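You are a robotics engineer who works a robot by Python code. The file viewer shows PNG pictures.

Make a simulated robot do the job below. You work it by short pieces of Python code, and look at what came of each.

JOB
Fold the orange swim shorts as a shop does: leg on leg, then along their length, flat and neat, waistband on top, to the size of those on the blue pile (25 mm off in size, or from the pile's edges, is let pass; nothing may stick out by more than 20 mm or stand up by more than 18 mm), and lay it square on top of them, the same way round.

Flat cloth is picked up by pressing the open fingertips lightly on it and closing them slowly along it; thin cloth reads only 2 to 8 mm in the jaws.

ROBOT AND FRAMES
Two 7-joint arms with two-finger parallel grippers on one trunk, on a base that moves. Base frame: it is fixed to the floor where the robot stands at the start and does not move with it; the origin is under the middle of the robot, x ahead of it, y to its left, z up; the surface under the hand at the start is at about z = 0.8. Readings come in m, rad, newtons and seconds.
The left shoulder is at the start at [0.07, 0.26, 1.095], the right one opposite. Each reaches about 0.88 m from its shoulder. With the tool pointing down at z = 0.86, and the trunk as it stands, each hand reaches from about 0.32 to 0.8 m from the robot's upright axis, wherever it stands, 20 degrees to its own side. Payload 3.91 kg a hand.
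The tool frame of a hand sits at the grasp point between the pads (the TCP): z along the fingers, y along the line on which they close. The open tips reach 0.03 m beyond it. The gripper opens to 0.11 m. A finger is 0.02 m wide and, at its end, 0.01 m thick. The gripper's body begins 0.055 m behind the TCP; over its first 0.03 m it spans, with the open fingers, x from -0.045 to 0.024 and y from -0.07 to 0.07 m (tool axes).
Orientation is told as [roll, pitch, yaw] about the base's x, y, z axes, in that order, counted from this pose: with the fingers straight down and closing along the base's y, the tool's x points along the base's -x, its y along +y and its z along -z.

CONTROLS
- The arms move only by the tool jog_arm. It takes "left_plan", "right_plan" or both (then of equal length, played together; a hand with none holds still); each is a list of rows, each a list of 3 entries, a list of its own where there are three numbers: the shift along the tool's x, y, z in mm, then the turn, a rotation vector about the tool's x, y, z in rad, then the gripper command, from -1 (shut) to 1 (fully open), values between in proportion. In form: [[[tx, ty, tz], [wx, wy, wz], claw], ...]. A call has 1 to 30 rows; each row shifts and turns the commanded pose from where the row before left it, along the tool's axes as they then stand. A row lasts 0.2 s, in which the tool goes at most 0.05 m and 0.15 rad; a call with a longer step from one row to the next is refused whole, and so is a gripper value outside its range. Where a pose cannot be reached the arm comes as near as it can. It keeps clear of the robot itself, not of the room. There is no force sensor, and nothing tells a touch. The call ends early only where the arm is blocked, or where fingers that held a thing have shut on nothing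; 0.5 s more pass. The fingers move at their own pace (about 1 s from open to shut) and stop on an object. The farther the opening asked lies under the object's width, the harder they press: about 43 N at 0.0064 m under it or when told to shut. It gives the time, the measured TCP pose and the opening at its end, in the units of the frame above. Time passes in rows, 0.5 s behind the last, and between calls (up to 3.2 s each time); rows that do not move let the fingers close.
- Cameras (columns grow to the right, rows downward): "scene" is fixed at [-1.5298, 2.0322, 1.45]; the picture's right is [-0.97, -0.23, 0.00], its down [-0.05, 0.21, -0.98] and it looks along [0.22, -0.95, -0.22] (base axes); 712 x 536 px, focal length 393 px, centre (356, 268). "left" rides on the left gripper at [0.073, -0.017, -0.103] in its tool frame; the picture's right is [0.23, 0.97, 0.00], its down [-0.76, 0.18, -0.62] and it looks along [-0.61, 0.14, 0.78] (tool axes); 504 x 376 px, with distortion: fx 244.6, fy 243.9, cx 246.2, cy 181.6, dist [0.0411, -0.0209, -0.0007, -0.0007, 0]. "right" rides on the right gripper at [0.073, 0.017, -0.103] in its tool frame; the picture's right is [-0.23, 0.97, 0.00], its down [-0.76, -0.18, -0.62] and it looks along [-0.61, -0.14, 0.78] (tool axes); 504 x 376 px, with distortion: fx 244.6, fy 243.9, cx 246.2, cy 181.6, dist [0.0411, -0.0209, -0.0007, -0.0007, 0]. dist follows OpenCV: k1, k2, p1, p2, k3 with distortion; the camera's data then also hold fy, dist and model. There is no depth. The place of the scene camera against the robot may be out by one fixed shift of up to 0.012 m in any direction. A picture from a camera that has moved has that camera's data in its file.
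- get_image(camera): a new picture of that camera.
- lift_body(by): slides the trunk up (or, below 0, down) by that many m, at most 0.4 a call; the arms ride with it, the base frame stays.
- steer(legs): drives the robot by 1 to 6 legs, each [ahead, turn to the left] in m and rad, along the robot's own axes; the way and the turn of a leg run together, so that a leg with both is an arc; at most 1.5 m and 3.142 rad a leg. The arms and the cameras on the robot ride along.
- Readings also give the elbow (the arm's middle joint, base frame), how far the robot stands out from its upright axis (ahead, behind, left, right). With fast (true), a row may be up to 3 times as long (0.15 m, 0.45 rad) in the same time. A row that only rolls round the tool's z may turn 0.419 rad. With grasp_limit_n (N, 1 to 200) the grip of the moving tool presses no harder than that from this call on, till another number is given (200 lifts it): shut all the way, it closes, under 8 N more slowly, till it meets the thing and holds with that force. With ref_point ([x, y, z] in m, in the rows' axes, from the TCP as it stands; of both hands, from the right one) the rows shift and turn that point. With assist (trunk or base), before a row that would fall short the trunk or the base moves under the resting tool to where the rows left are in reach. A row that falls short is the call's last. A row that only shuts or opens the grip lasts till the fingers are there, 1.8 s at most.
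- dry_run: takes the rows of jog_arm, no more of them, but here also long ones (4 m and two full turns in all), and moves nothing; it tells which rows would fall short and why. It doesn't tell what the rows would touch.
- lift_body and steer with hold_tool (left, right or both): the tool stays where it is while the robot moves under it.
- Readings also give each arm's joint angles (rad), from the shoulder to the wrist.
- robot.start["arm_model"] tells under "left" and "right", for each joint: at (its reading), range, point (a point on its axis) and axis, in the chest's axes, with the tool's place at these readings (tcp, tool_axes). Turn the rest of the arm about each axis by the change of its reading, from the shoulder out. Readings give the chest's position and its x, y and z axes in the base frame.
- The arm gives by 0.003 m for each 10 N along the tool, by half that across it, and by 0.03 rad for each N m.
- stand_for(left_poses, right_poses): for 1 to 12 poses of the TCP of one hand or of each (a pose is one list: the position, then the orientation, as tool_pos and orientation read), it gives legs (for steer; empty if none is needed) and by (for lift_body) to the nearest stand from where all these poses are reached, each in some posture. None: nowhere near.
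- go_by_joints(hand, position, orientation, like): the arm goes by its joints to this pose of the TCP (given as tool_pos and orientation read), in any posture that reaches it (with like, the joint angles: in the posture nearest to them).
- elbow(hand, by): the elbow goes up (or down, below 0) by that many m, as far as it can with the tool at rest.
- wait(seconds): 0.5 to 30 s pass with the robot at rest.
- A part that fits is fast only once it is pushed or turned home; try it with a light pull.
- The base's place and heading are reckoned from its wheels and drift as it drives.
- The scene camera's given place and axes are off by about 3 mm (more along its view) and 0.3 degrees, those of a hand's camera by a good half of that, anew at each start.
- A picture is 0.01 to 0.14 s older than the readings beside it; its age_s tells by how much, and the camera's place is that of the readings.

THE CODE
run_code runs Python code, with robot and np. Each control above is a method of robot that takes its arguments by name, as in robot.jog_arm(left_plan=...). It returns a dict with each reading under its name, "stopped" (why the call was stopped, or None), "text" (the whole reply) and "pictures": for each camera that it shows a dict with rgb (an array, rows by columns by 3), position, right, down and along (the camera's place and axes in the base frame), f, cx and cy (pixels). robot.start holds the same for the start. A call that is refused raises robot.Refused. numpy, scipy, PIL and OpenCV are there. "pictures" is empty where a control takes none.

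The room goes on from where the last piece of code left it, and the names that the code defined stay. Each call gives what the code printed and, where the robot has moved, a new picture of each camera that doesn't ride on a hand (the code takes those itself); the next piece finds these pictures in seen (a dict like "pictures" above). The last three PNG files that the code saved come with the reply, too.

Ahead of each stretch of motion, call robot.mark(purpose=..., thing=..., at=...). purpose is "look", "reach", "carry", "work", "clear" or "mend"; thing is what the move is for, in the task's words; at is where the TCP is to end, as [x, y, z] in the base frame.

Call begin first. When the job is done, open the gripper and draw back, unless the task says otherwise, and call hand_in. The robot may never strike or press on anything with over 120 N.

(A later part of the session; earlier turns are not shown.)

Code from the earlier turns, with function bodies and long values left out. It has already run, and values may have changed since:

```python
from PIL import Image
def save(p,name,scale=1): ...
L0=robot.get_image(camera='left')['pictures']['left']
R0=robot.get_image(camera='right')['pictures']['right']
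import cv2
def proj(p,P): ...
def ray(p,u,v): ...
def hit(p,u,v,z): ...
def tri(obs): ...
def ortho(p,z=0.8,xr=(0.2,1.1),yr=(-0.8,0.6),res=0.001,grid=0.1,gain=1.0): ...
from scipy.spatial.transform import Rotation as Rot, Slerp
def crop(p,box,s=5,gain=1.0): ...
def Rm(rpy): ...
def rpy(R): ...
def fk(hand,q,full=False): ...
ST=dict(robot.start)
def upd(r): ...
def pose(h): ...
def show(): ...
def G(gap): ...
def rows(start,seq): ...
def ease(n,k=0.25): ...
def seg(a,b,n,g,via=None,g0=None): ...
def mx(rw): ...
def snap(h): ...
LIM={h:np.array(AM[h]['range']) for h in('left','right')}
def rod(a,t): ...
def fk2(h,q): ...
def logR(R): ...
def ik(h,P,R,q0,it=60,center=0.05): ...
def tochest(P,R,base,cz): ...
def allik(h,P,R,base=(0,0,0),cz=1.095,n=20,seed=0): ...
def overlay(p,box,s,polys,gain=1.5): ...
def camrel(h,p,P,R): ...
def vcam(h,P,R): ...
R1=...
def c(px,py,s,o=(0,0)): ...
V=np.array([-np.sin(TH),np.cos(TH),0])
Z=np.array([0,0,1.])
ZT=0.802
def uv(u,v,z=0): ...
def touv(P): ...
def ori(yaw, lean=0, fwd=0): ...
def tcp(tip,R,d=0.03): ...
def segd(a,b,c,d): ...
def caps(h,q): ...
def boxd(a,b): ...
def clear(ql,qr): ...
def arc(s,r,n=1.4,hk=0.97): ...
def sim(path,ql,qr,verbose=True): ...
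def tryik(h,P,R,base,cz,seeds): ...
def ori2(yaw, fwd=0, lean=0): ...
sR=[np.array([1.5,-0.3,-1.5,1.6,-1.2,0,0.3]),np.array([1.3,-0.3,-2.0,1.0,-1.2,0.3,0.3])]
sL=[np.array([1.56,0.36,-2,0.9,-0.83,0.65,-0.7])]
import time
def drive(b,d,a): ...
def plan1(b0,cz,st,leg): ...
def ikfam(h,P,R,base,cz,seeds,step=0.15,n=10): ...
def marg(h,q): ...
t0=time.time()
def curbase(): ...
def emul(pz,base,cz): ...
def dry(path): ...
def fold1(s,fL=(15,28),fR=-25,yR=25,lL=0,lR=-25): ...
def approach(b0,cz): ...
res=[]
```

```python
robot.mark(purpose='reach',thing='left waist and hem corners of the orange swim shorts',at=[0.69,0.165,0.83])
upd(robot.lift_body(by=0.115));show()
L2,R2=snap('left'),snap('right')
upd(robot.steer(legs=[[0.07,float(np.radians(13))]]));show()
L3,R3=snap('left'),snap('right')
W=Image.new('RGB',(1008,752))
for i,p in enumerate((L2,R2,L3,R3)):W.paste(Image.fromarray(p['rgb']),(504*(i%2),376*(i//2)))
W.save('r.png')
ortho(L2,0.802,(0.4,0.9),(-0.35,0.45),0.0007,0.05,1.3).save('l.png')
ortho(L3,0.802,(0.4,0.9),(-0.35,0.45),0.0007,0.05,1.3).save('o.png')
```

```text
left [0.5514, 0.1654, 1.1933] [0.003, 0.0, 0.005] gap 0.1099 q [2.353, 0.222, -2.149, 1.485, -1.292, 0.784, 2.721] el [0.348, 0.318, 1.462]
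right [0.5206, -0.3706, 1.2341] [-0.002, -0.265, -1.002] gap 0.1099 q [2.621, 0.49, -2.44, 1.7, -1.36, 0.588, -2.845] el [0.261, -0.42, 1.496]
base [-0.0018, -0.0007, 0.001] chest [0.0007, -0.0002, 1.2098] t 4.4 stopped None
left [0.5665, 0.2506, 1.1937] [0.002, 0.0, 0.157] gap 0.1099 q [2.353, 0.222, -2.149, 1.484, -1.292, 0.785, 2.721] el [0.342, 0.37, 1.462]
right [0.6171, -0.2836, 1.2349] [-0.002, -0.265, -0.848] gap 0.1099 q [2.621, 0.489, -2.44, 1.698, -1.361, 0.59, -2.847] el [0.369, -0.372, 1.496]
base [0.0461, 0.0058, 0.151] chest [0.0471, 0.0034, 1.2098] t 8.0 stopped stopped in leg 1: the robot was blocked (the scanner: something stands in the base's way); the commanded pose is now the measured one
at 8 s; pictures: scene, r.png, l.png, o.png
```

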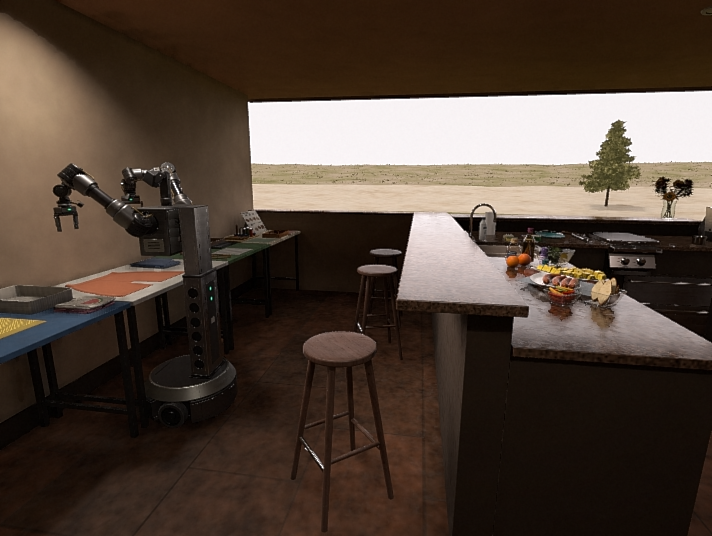

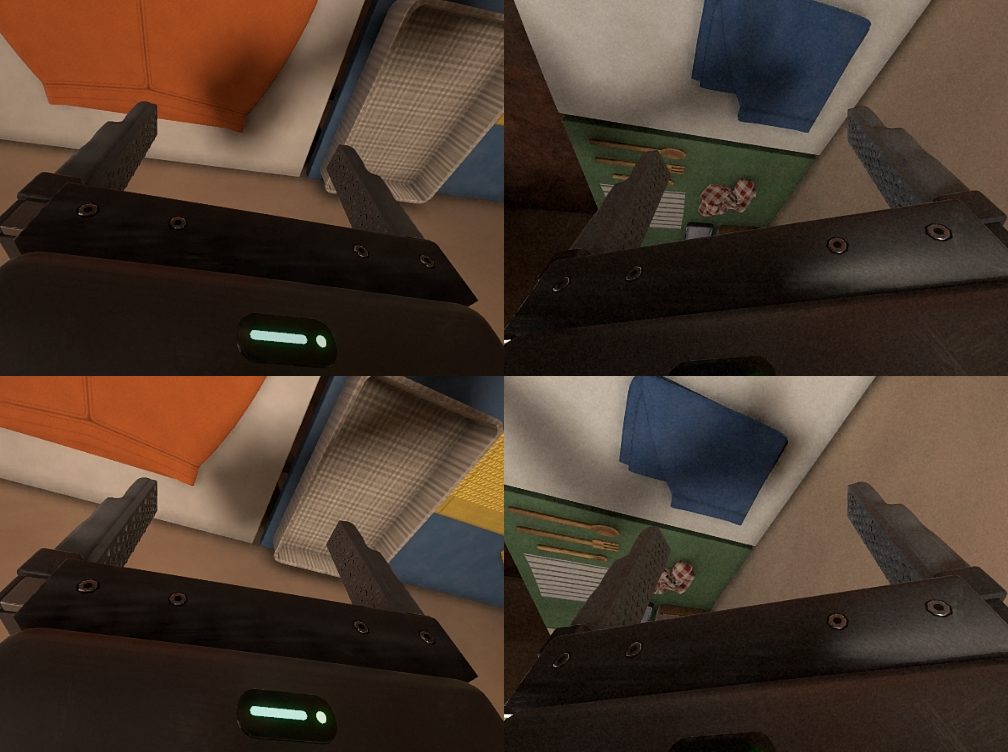

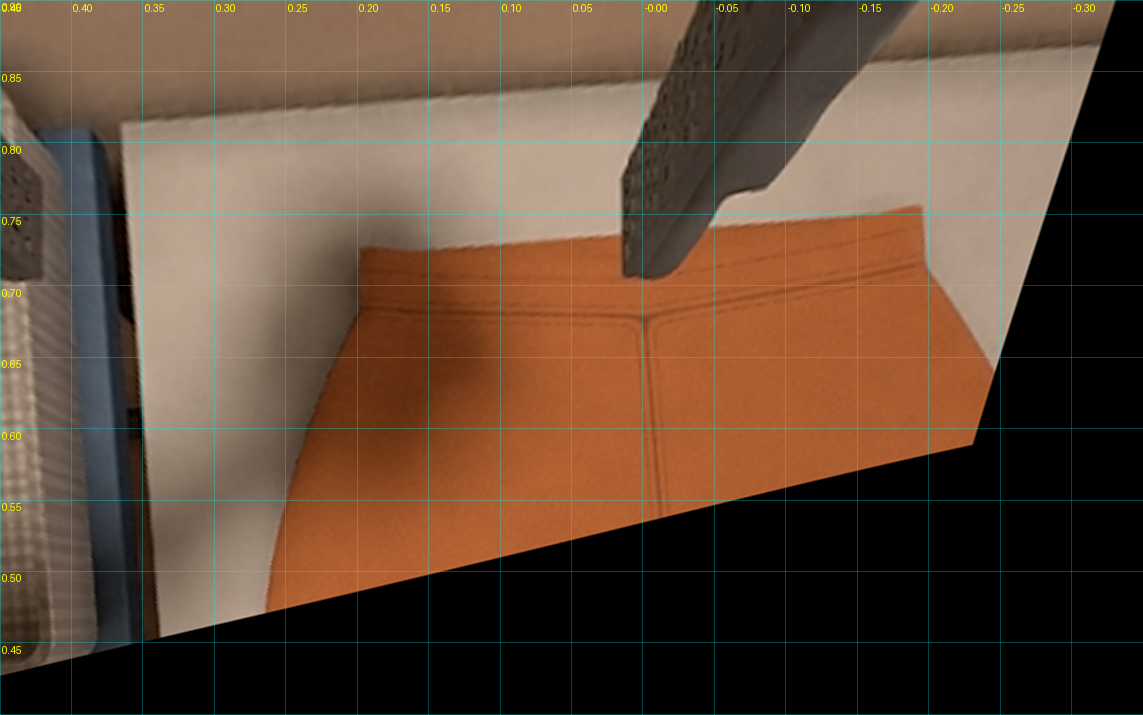

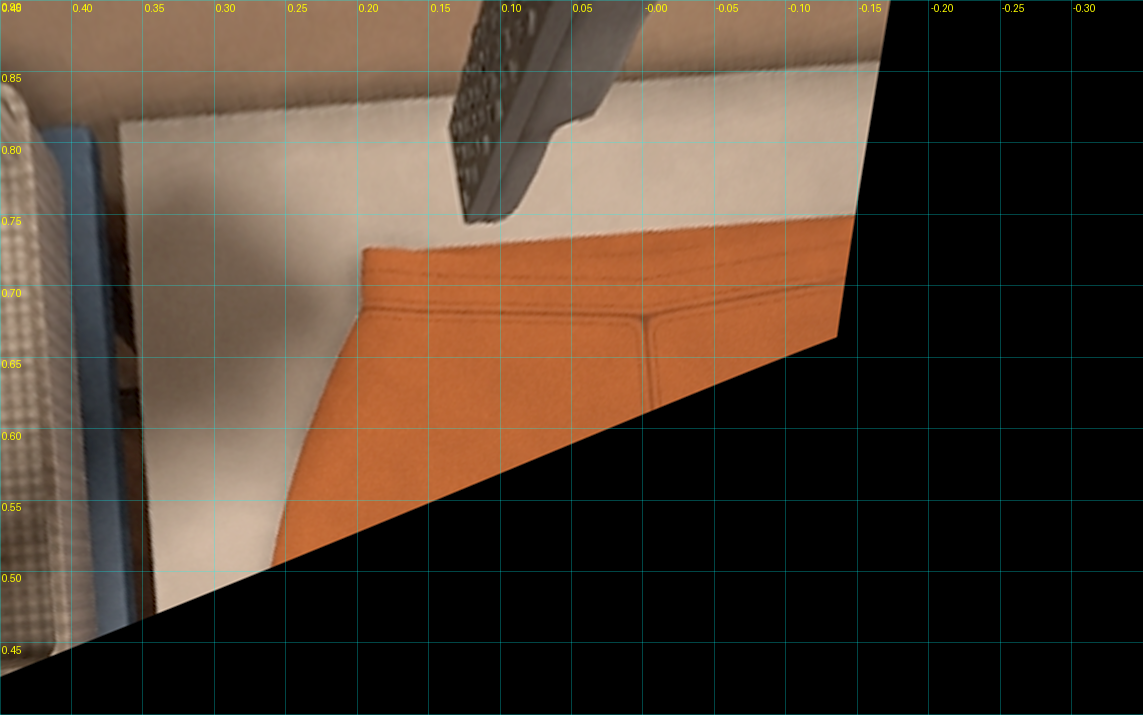

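```python
def corner(p,P,w=5):
    u,v=proj(p,np.array(P));g=cv2.cvtColor(p['rgb'],cv2.COLOR_RGB2GRAY).astype(np.float32)
    c_=cv2.cornerSubPix(g,np.array([[[u,v]]],np.float32),(w,w),(-1,-1),(3,50,0.01))[0,0];return float(c_[0]),float(c_[1])
for n,P,ps in[('table corner',[0.814,0.365,0.802],(L0,L2,L3)),('waist L',[0.726,0.197,0.802],(L0,L2,L3)),('pile waist far',[0.806,-0.639,0.83],(R1,R2,R3)),('pile hem',[0.491,-0.583,0.82],(R0,R1,R2,R3)),('table far right',[0.899,-0.729,0.802],(R1,R2,R3))]:
    X,e=tri([(p,*corner(p,P,4)) for p in ps]);print(n,X,np.array(e))
b=curbase();cz=ST['chest position'][2]
for dth in(0,5):
  base=(b[0],b[1],b[2]+np.radians(dth))
  for yl,fl in((-195,15),(-195,22)):
    R=ori2(yl,fl);ql,e1,r,_=ik('left',*tochest(tcp(uv(0.255,0.165,ZT),R),R,base,cz),sL[0],45)
    for yr,fr in((-210,-26),(-215,-30),(-220,-28)):
        R=ori2(yr,fr);qr,e,r,_=ik('right',*tochest(tcp(uv(-0.17,0.29,ZT),R),R,base,cz),sR[0],45)
        print(dth,yl,fl,yr,fr,'%.3f %.3f'%(e1,e),np.array(clear(ql,qr)),ql[3].round(2),qr)
crop(L2,(30,60,280,150),5,1.3).save('l.png')
crop(seen['scene'],(40,245,200,315),8,1.3).save('s.png')
```

```text
table corner [0.82  0.369 0.793] [0.001 0.    0.001]
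waist L [0.723 0.196 0.81 ] [0.001 0.001 0.   ]
pile waist far [ 0.806 -0.638  0.83 ] [0.001 0.001 0.   ]
pile hem [ 0.49  -0.581  0.824] [0. 0. 0. 0.]
table far right [ 0.9   -0.726  0.807] [0.001 0.    0.   ]
0 -195 15 -210 -26 0.000 0.000 [0.047 0.136] 1.01 [ 1.171 -0.381 -1.64   1.395 -1.262 -0.054  0.746]
0 -195 15 -215 -30 0.000 0.000 [0.068 0.141] 1.01 [ 1.233 -0.328 -1.742  1.475 -1.069  0.018  0.868]
0 -195 15 -220 -28 0.000 0.000 [0.069 0.131] 1.01 [ 1.231 -0.326 -1.739  1.521 -1.076 -0.06   0.982]
0 -195 22 -210 -26 0.000 0.000 [0.063 0.136] 1.19 [ 1.171 -0.381 -1.64   1.395 -1.262 -0.054  0.746]
0 -195 22 -215 -30 0.000 0.000 [0.078 0.141] 1.19 [ 1.233 -0.328 -1.742  1.475 -1.069  0.018  0.868]
0 -195 22 -220 -28 0.000 0.000 [0.086 0.131] 1.19 [ 1.231 -0.326 -1.739  1.521 -1.076 -0.06   0.982]
5 -195 15 -210 -26 0.000 0.000 [0.027 0.147] 0.81 [ 1.285 -0.303 -1.767  1.524 -1.084  0.009  0.902]
5 -195 15 -215 -30 0.000 0.000 [0.047 0.149] 0.81 [ 1.235 -0.239 -1.731  1.564 -1.051 -0.027  0.937]
5 -195 15 -220 -28 0.000 0.000 [0.048 0.142] 0.81 [ 1.236 -0.241 -1.732  1.606 -1.06  -0.102  1.053]
5 -195 22 -210 -26 0.000 0.000 [0.051 0.147] 1.04 [ 1.285 -0.303 -1.767  1.524 -1.084  0.009  0.902]
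5 -195 22 -215 -30 0.000 0.000 [0.059 0.149] 1.04 [ 1.235 -0.239 -1.731  1.564 -1.051 -0.027  0.937]
5 -195 22 -220 -28 0.000 0.000 [0.066 0.142] 1.04 [ 1.236 -0.241 -1.732  1.606 -1.06  -0.102  1.053]
at 8 s; pictures: l.png, s.png
```

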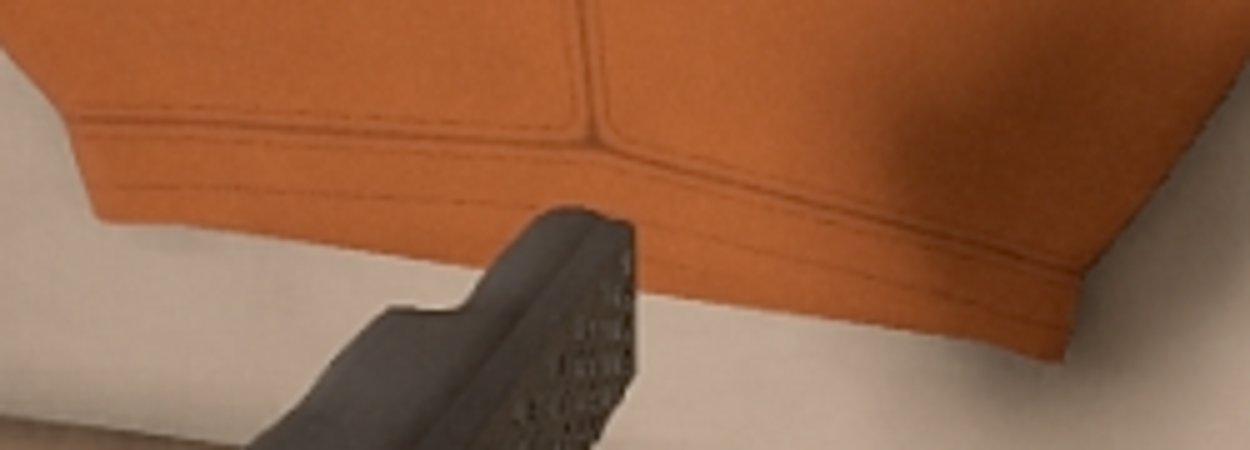

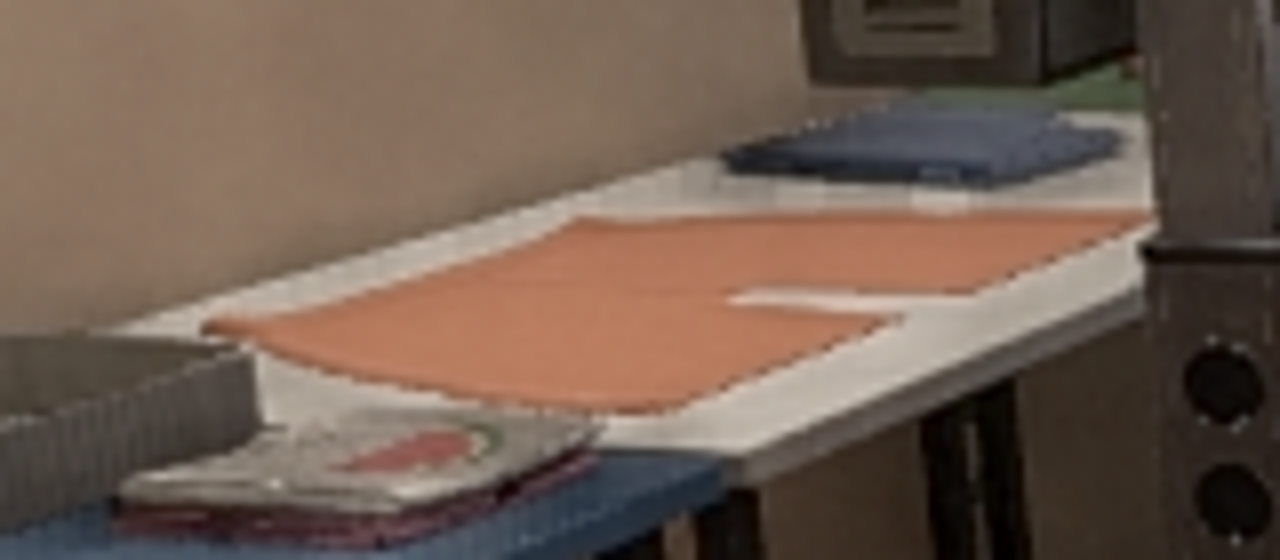

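```python
def pathp(P0,P1,Rf,n,g0,g1,via=None):
    out=[]
    for s in ease(n,0.2):
        P=P0+(P1-P0)*s if via is None else (1-s)**2*P0+2*s*(1-s)*np.array(via)+s*s*P1
        out.append((P,Rf(s),g0+(g1-g0)*s))
    return out
def rpath(Ra,Rb,dyaw):
    # turn about the vertical by dyaw, the rest by the shortest way
    res=logR(rod(Z,dyaw).T@Rb@Ra.T)
    return lambda s: rod(Z,dyaw*s)@Rot.from_rotvec(res*s).as_matrix()@Ra
def simseq(l,r,every=3):
    ql,qr=ST['left_joint angles'],ST['right_joint angles'];b=curbase();cz=ST['chest position'][2]
    n=len(l or r);l=l or [(*pose('left'),0)]*n;r=r or [(*pose('right'),0)]*n
    idx=sorted(set(list(range(0,n,every))+[n-1]))
    return sim([('%2d'%i,b,cz,l[i][:2],r[i][:2]) for i in idx],ql,qr)
RLg=ori2(-195,18);RRg=ori2(-215,-27)
PLg=tcp(uv(0.255,0.170,ZT),RLg);PRg=tcp(uv(-0.158,0.297,ZT),RRg)
PLp=PLg-0.09*RLg[:,2];PRp=PRg-0.075*RRg[:,2]
PL,RL=pose('left');PR,RR=pose('right')
l=pathp(PL,PLp,rpath(RL,RLg,np.radians(-195+4.5-9)),29,1,G(0.055),via=[0.62,0.24,1.1])
r=pathp(PR,PRp,rpath(RR,RRg,np.radians(-215+4.5+48.6)),29,1,G(0.055),via=[0.40,-0.08,0.98])
print(PLp,PRp,mx(rows(pose('left'),l)),mx(rows(pose('right'),r)))
simseq(l,r)
print(robot.dry_run(left_plan=rows(pose('left'),l),right_plan=rows(pose('right'),r))['text'])
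```

```text
[0.656 0.176 0.916] [0.312 0.239 0.896] (np.float64(14.88642297531546), np.float64(0.14090008019869968)) (np.float64(30.325483442148126), np.float64(0.11418035951949004))
 0 L 0.000 0.00 [ 2.33  0.22 -2.11  1.46 -1.34  0.77  2.67] R 0.000 0.00 [ 2.61  0.5  -2.41  1.72 -1.38  0.57 -2.81] arm 0.252 chest 0.245
 3 L 0.000 0.00 [ 2.31  0.19 -2.15  1.43 -1.31  0.78  2.42] R 0.000 0.00 [ 2.56  0.48 -2.33  1.88 -1.38  0.54 -2.41] arm 0.252 chest 0.242
 6 L 0.000 0.00 [ 2.26  0.13 -2.21  1.38 -1.28  0.79  2.  ] R 0.000 0.00 [ 2.45  0.39 -2.24  2.05 -1.33  0.56 -1.78] arm 0.237 chest 0.219
 9 L 0.000 0.00 [ 2.21  0.08 -2.24  1.34 -1.27  0.76  1.58] R 0.000 0.00 [ 2.32  0.27 -2.14  2.11 -1.26  0.6  -1.2 ] arm 0.183 chest 0.199
12 L 0.000 0.00 [ 2.15  0.04 -2.23  1.32 -1.27  0.66  1.2 ] R 0.000 0.00 [ 2.17  0.15 -2.06  2.09 -1.19  0.62 -0.68] arm 0.136 chest 0.183
15 L 0.000 0.00 [ 2.08  0.04 -2.19  1.34 -1.26  0.51  0.84] R 0.000 0.00 [ 2.01  0.05 -1.98  2.01 -1.13  0.61 -0.23] arm 0.100 chest 0.175
18 L 0.000 0.00 [ 1.99  0.06 -2.12  1.38 -1.24  0.32  0.49] R 0.000 0.00 [ 1.86 -0.04 -1.91  1.91 -1.08  0.56  0.17] arm 0.077 chest 0.172
21 L 0.000 0.00 [ 1.88  0.1  -2.04  1.42 -1.21  0.12  0.1 ] R 0.000 0.00 [ 1.71 -0.13 -1.85  1.8  -1.04  0.45  0.53] arm 0.067 chest 0.161
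24 L 0.000 0.00 [ 1.75  0.16 -1.95  1.43 -1.15 -0.05 -0.34] R 0.000 0.00 [ 1.58 -0.23 -1.79  1.67 -1.02  0.3   0.83] arm 0.067 chest 0.138
27 L 0.000 0.00 [ 1.65  0.19 -1.87  1.41 -1.12 -0.12 -0.65] R 0.000 0.00 [ 1.5  -0.29 -1.76  1.58 -1.02  0.2   0.98] arm 0.070 chest 0.127
28 L 0.000 0.00 [ 1.63  0.2  -1.84  1.4  -1.12 -0.14 -0.7 ] R 0.000 0.00 [ 1.48 -0.3  -1.75  1.56 -1.02  0.18  1.  ] arm 0.070 chest 0.126
every row is in reach
at 8 s; pictures: scene
```

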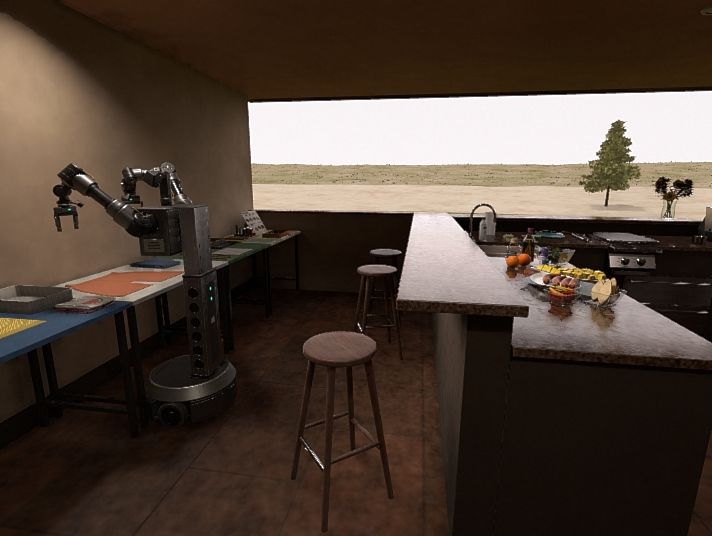

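```python
robot.mark(purpose='reach',thing='left waist and hem corners of the orange swim shorts',at=PLp.tolist())
upd(robot.jog_arm(left_plan=rows(pose('left'),l),right_plan=rows(pose('right'),r)));show()
print(clear(ST['left_joint angles'],ST['right_joint angles']))
L4,R4=snap('left'),snap('right')
W=Image.new('RGB',(1512,564))
for i,p in enumerate((L4,R4)):W.paste(crop(p,(0,0,504,376),3,1.3).resize((756,564),Image.LANCZOS),(756*i,0))
W.save('r.png')
ortho(L4,0.803,(0.5,0.8),(0.0,0.35),0.0004,0.05,1.3).save('l.png')
ortho(R4,0.803,(0.1,0.45),(0.05,0.45),0.0004,0.05,1.3).save('o.png')
```

```text
left [0.6567, 0.1763, 0.9154] [-0.002, 0.314, 2.953] gap 0.0551 q [1.819, 0.113, -2.222, 1.468, -0.813, 0.033, -0.518] el [0.441, 0.346, 1.285]
right [0.3128, 0.2397, 0.8951] [0.005, -0.471, 2.604] gap 0.0551 q [1.531, -0.318, -1.81, 1.566, -0.946, 0.218, 1.038] el [0.479, -0.044, 1.189]
base [0.0461, 0.0058, 0.151] chest [0.0471, 0.0036, 1.2102] t 14.3 stopped None
(np.float64(0.06545108558596302), np.float64(0.12643389555909573))
at 14 s; pictures: scene, r.png, l.png, o.png
```

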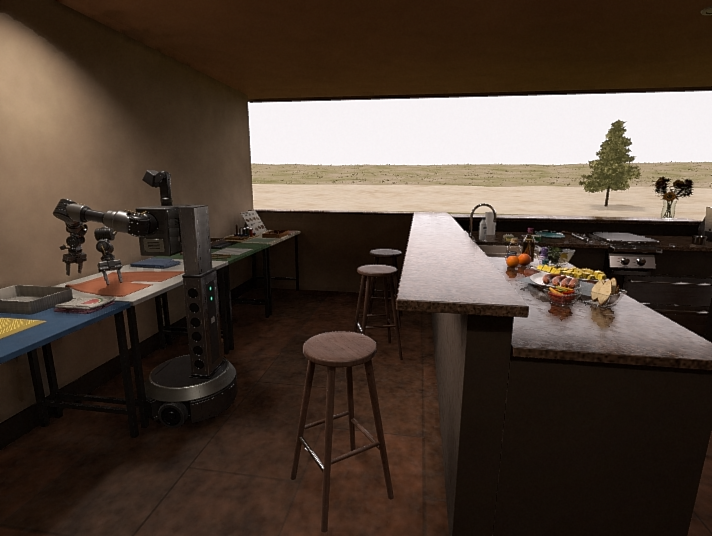

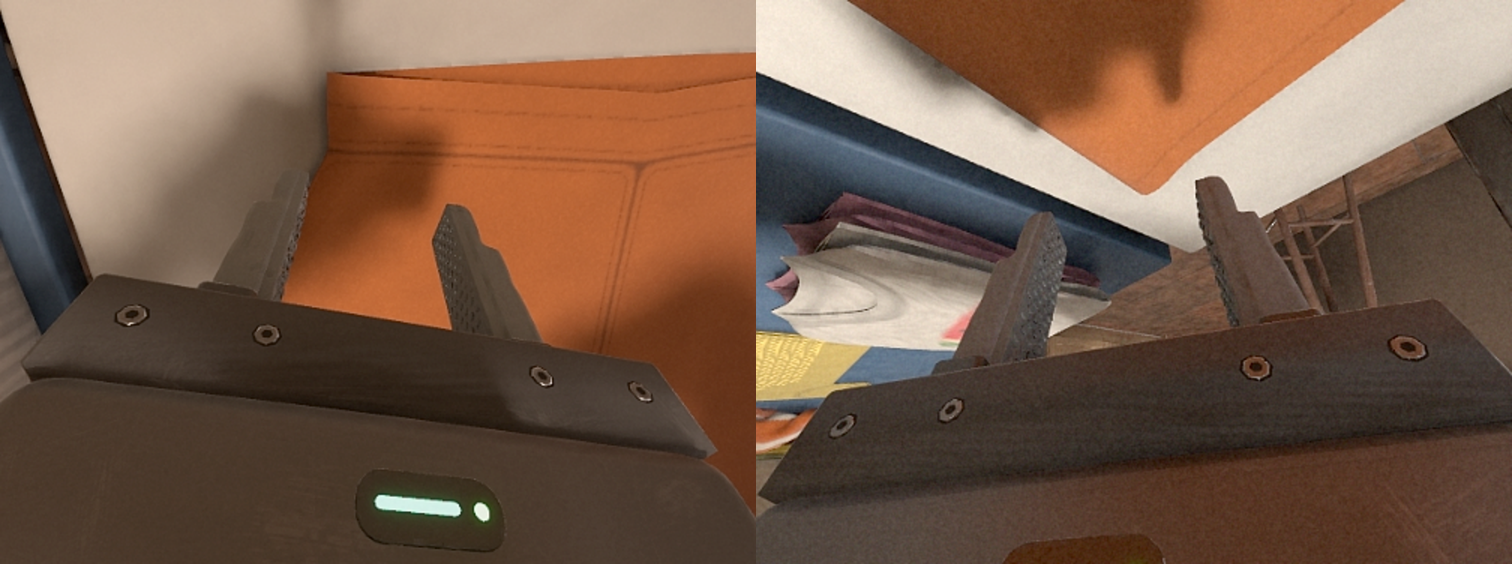

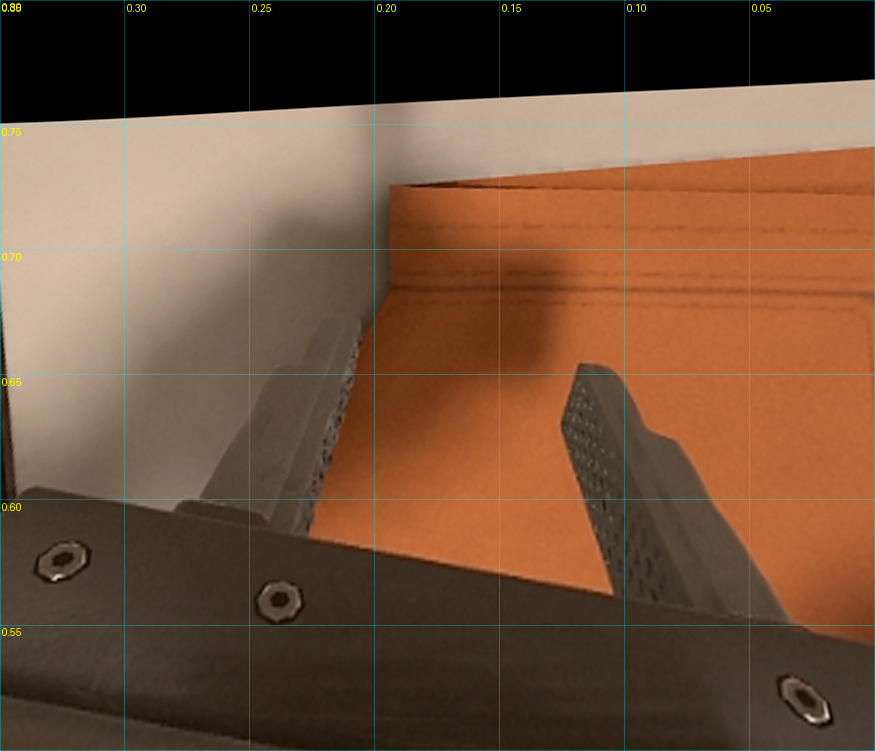

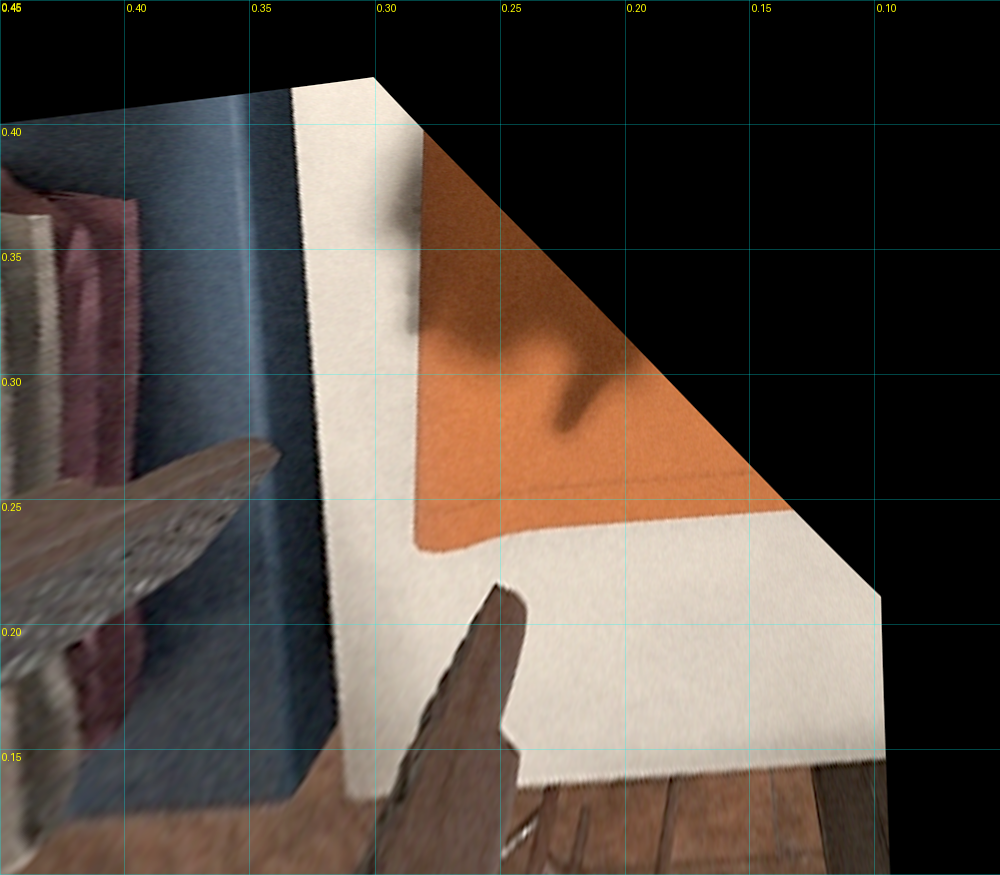

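```python
def planefit(pa,pb,xr,yr,zs,res=0.001):
    out=[]
    for z in zs:
        A=cv2.cvtColor(np.array(ortho(pa,z,xr,yr,res,0)),cv2.COLOR_RGB2GRAY).astype(np.float32);B=cv2.cvtColor(np.array(ortho(pb,z,xr,yr,res,0)),cv2.COLOR_RGB2GRAY).astype(np.float32)
        f=lambda a:cv2.GaussianBlur(a,(0,0),1.2)-cv2.GaussianBlur(a,(0,0),5)
        A,B=f(A),f(B);out.append((A*B).sum()/np.sqrt((A*A).sum()*(B*B).sum()))
    i=int(np.argmax(out));return round(float(zs[i]),4),round(float(out[i]),2)
zs=np.arange(0.785,0.825,0.001)
for n,p in(('L0',L0),('L2',L2),('L3',L3)):
    print(n,'seam',planefit(p,L4,(0.63,0.70),(-0.04,0.03),zs),'back waist edge',planefit(p,L4,(0.715,0.755),(0.06,0.14),zs),'corner',planefit(p,L4,(0.69,0.745),(0.16,0.22),zs))
# table's left edge in L4, R4 against L0, L3
for z in(0.795,0.8,0.805):
    print(z,'L4',hit(L4,*c(45,170,1.5),z)[:2],hit(L4,*c(88,270,1.5),z)[:2],'L0',hit(L0,*c(618,416,2),z)[:2],hit(L0,*c(803,0,2),z)[:2],'R4',hit(R4,*c(2,73,1.5),z)[:2],hit(R4,*c(1190-756,252,1.5),z)[:2])
crop(L4,(180,20,340,160),7,1.3).save('l.png');crop(R4,(170,50,340,200),7,1.3).save('r.png')
```

```text
L0 seam (0.824, 0.1) back waist edge (0.793, 0.9) corner (0.8, 0.51)
L2 seam (0.795, 0.39) back waist edge (0.79, 0.9) corner (0.795, 0.46)
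L3 seam (0.796, 0.37) back waist edge (0.791, 0.61) corner (0.796, 0.55)
0.795 L4 [0.668 0.36 ] [0.605 0.351] L0 [0.817 0.37 ] [0.449 0.341] R4 [0.415 0.343] [0.12  0.318]
0.8 L4 [0.669 0.356] [0.607 0.347] L0 [0.813 0.367] [0.449 0.338] R4 [0.415 0.337] [0.129 0.313]
0.805 L4 [0.669 0.353] [0.609 0.344] L0 [0.808 0.364] [0.449 0.336] R4 [0.414 0.332] [0.138 0.309]
at 14 s; pictures: l.png, r.png
```

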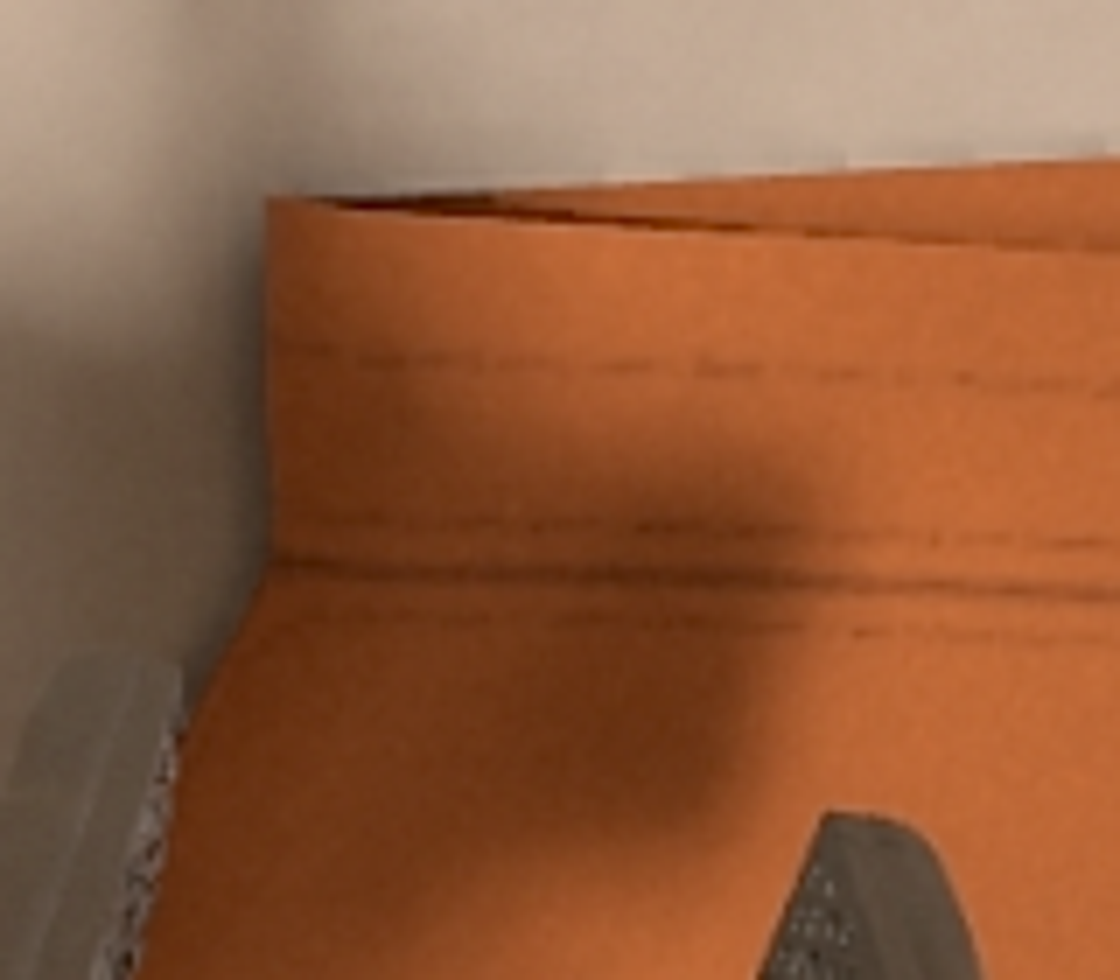

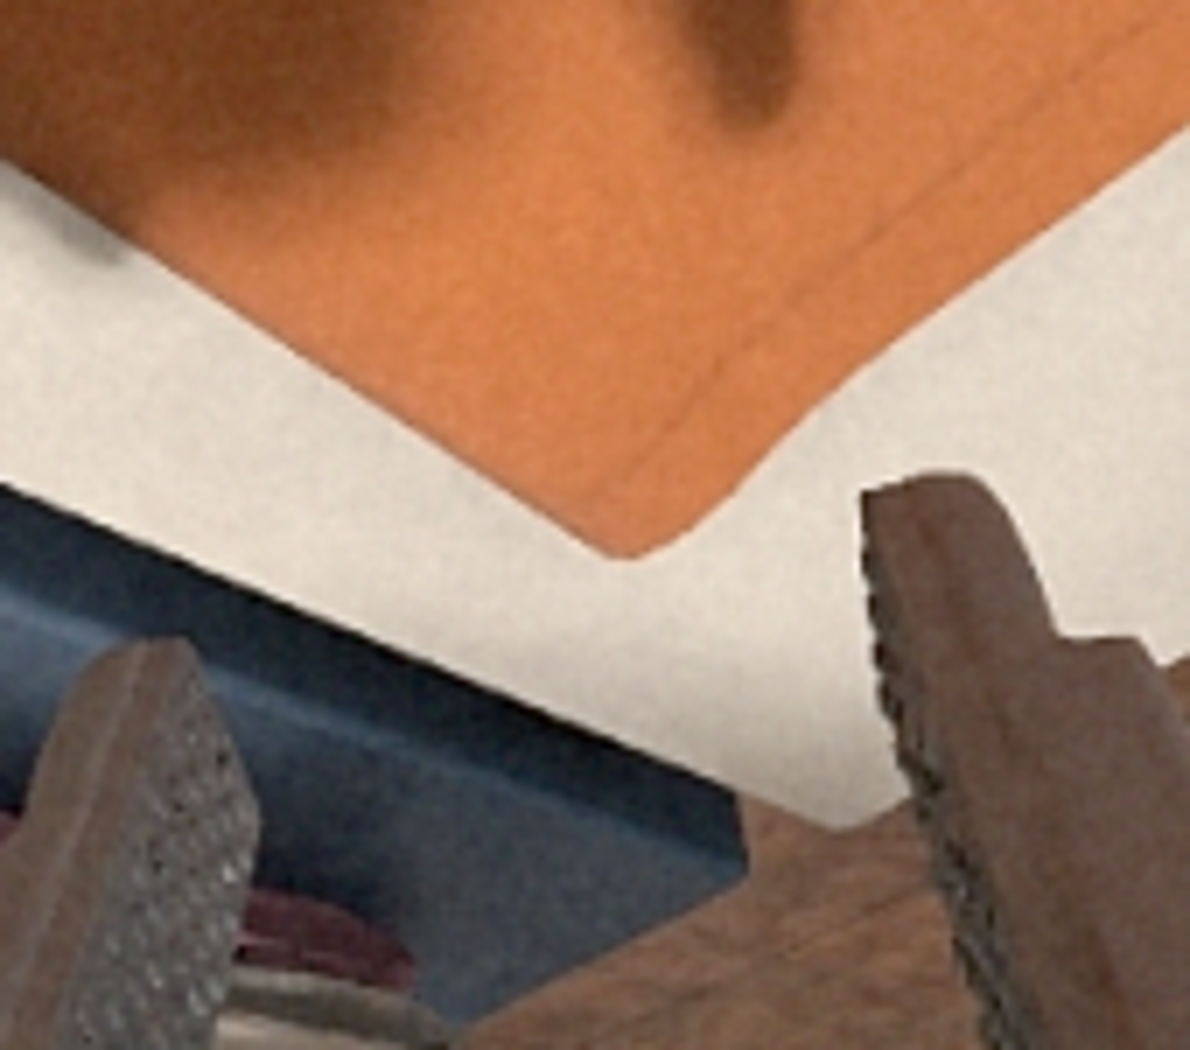

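```python
def lowoff(R): return 0.03*R[:,2]+0.01*R[:,0]*(-np.sign(R[2,0]))
def go(l=None,r=None,**kw):
    a={}
    if l:a['left_plan']=rows(pose('left'),l)
    if r:a['right_plan']=rows(pose('right'),r)
    return upd(robot.jog_arm(**a,**kw))
def outdir(R): return R[:,1]*np.sign(R[:,1]@V)
GAP=0.055
oL=np.array([0.709,0.205,0.807]);oR=np.array([0.294,0.2915,0.807])
PLg=oL-outdir(RLg)*GAP/2-lowoff(RLg);PRg=oR-outdir(RRg)*GAP/2-lowoff(RRg)
print(PLg,PRg,oL-outdir(RLg)*GAP,oR-outdir(RRg)*GAP)
l=seg(pose('left'),(PLg,RLg),6,G(GAP));r=seg(pose('right'),(PRg,RRg),6,G(GAP))
t=robot.dry_run(left_plan=rows(pose('left'),l),right_plan=rows(pose('right'),r))['text'];print(t)
if t.startswith('every'):
    robot.mark(purpose='reach',thing='left waist and hem corners of the orange swim shorts',at=PLg.tolist())
    go(l,r);show()
    L5,R5=snap('left'),snap('right')
    crop(L5,(100,0,400,230),4,1.3).save('l.png');crop(R5,(100,0,400,230),4,1.3).save('r.png')
    print('waist stitch',planefit(L4,L5,(0.675,0.715),(0.08,0.135),zs,0.0005),'back edge',planefit(L4,L5,(0.72,0.74),(0.08,0.14),zs,0.0005))
    print('hem',planefit(R4,R5,(0.228,0.265),(0.19,0.225),zs,0.0005))
```

```text
[0.704 0.178 0.839] [0.284 0.265 0.838] [0.699 0.151 0.807] [0.266 0.244 0.807]
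every row is in reach
left [0.7043, 0.1782, 0.8393] [0.0, 0.311, 2.964] gap 0.0551 q [1.606, 0.019, -2.239, 1.084, -0.764, 0.094, -0.705] el [0.454, 0.312, 1.205]
right [0.2841, 0.2657, 0.839] [-0.007, -0.471, 2.613] gap 0.0551 q [1.354, -0.408, -1.834, 1.414, -0.983, 0.108, 0.932] el [0.451, -0.018, 1.131]
base [0.0461, 0.0058, 0.151] chest [0.0471, 0.0035, 1.2113] t 15.9 stopped None
waist stitch (0.803, 0.46) back edge (0.8, 0.56)
hem (0.809, 0.95)
at 16 s; pictures: scene, l.png, r.png
```

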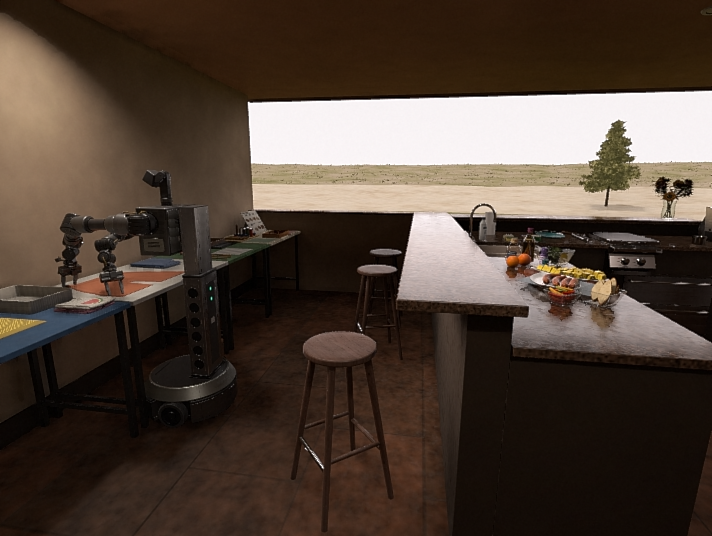

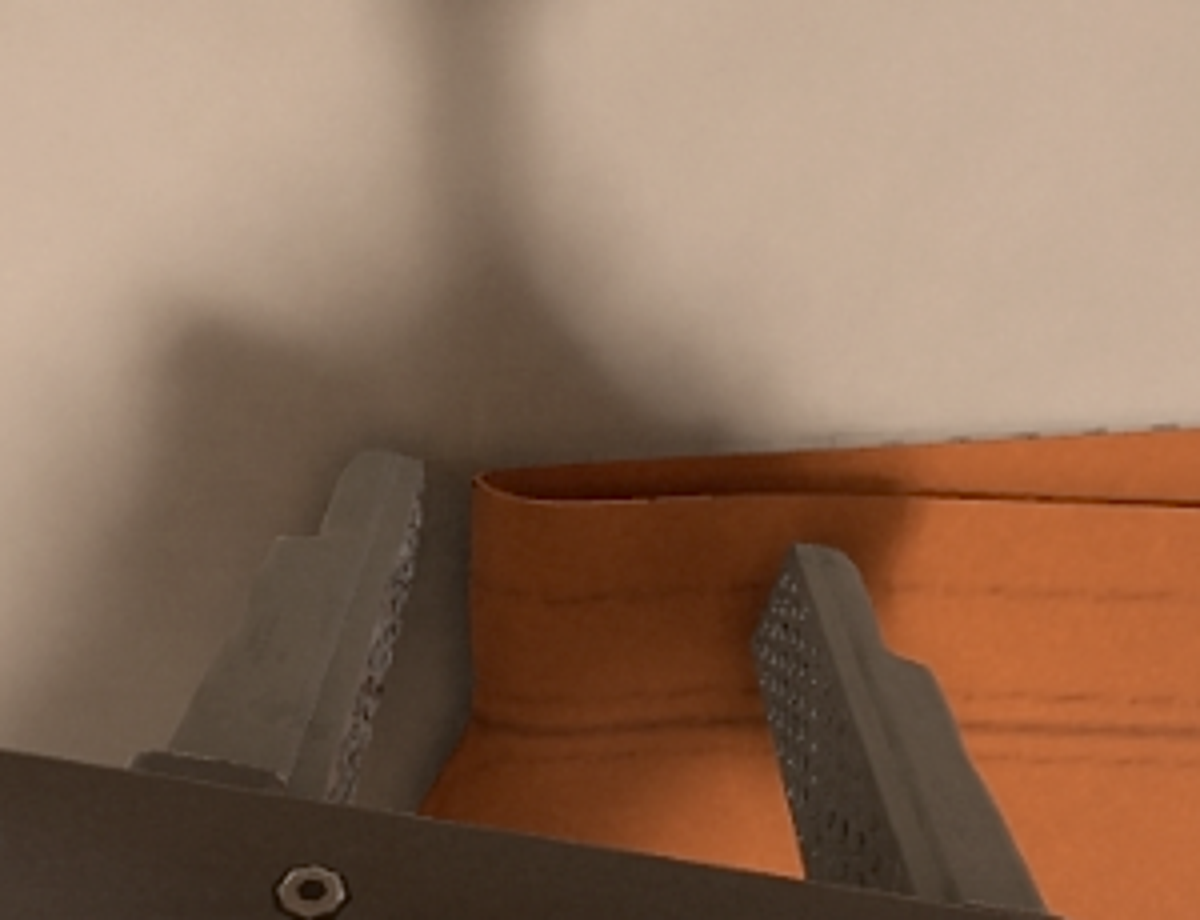

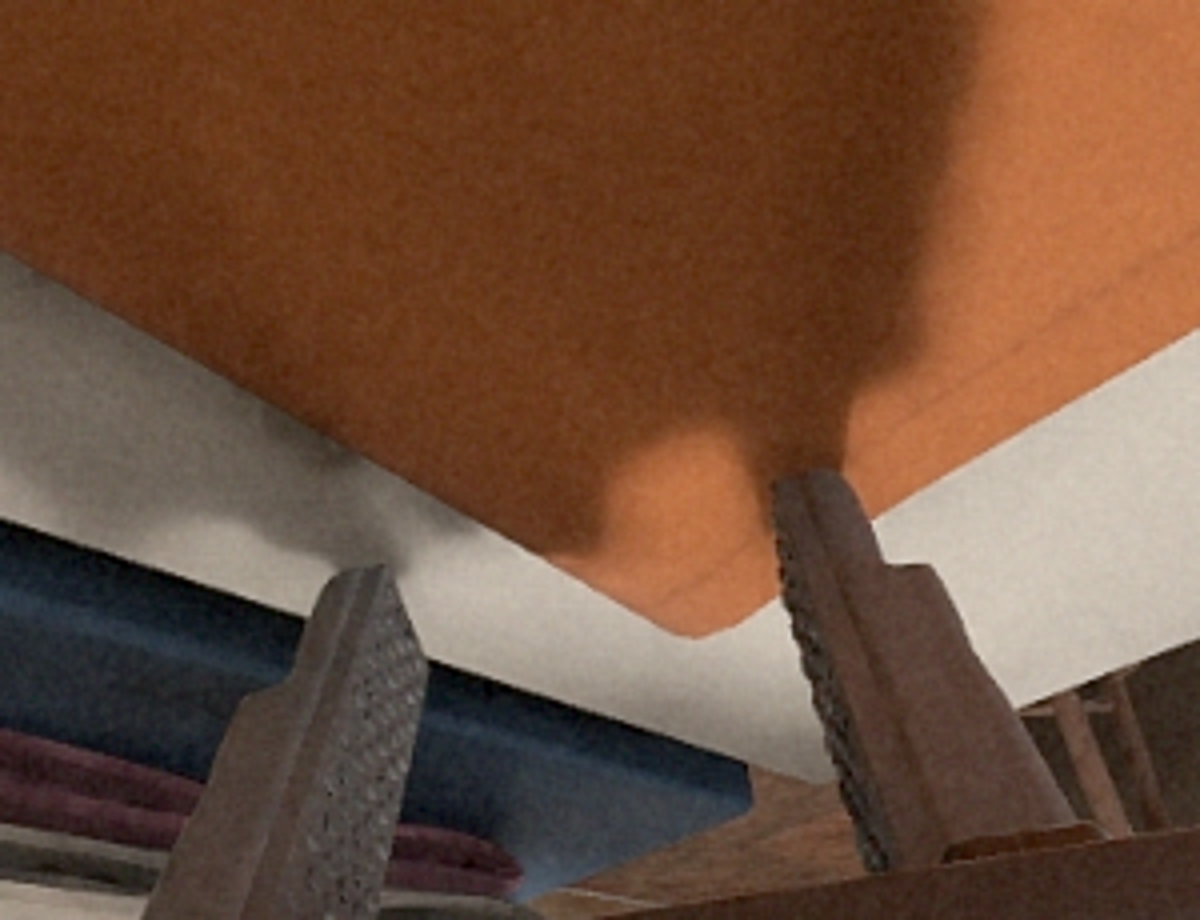

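```python
PL1=PLg+[0,-0.001,-0.0085];PR1=PRg+[0,-0.003,-0.0085]
l=seg(pose('left'),(PL1,RLg),3,G(GAP));r=seg(pose('right'),(PR1,RRg),3,G(GAP))
t=robot.dry_run(left_plan=rows(pose('left'),l),right_plan=rows(pose('right'),r))['text'];print(t)
robot.mark(purpose='reach',thing='left waist and hem corners of the orange swim shorts',at=PL1.tolist())
go(l,r);show();print(PL1,PR1,(pose('left')[0]-PL1)*1000,(pose('right')[0]-PR1)*1000)
L6,R6=snap('left'),snap('right')
crop(L6,(100,0,400,230),4,1.3).save('l.png');crop(R6,(100,0,400,230),4,1.3).save('r.png')
```

```text
every row is in reach
left [0.7041, 0.1773, 0.8342] [0.002, 0.325, 2.957] gap 0.0551 q [1.573, 0.037, -2.182, 1.07, -0.791, 0.052, -0.757] el [0.453, 0.317, 1.194]
right [0.2835, 0.263, 0.8326] [0.007, -0.473, 2.606] gap 0.0548 q [1.342, -0.407, -1.847, 1.401, -0.981, 0.117, 0.923] el [0.45, -0.019, 1.127]
base [0.0461, 0.0058, 0.151] chest [0.0457, 0.0033, 1.2109] t 16.8 stopped None
[0.704 0.177 0.83 ] [0.284 0.262 0.83 ] [-0.125  0.383  4.078] [-0.601  0.585  2.83 ]
at 17 s; pictures: scene, l.png, r.png
```

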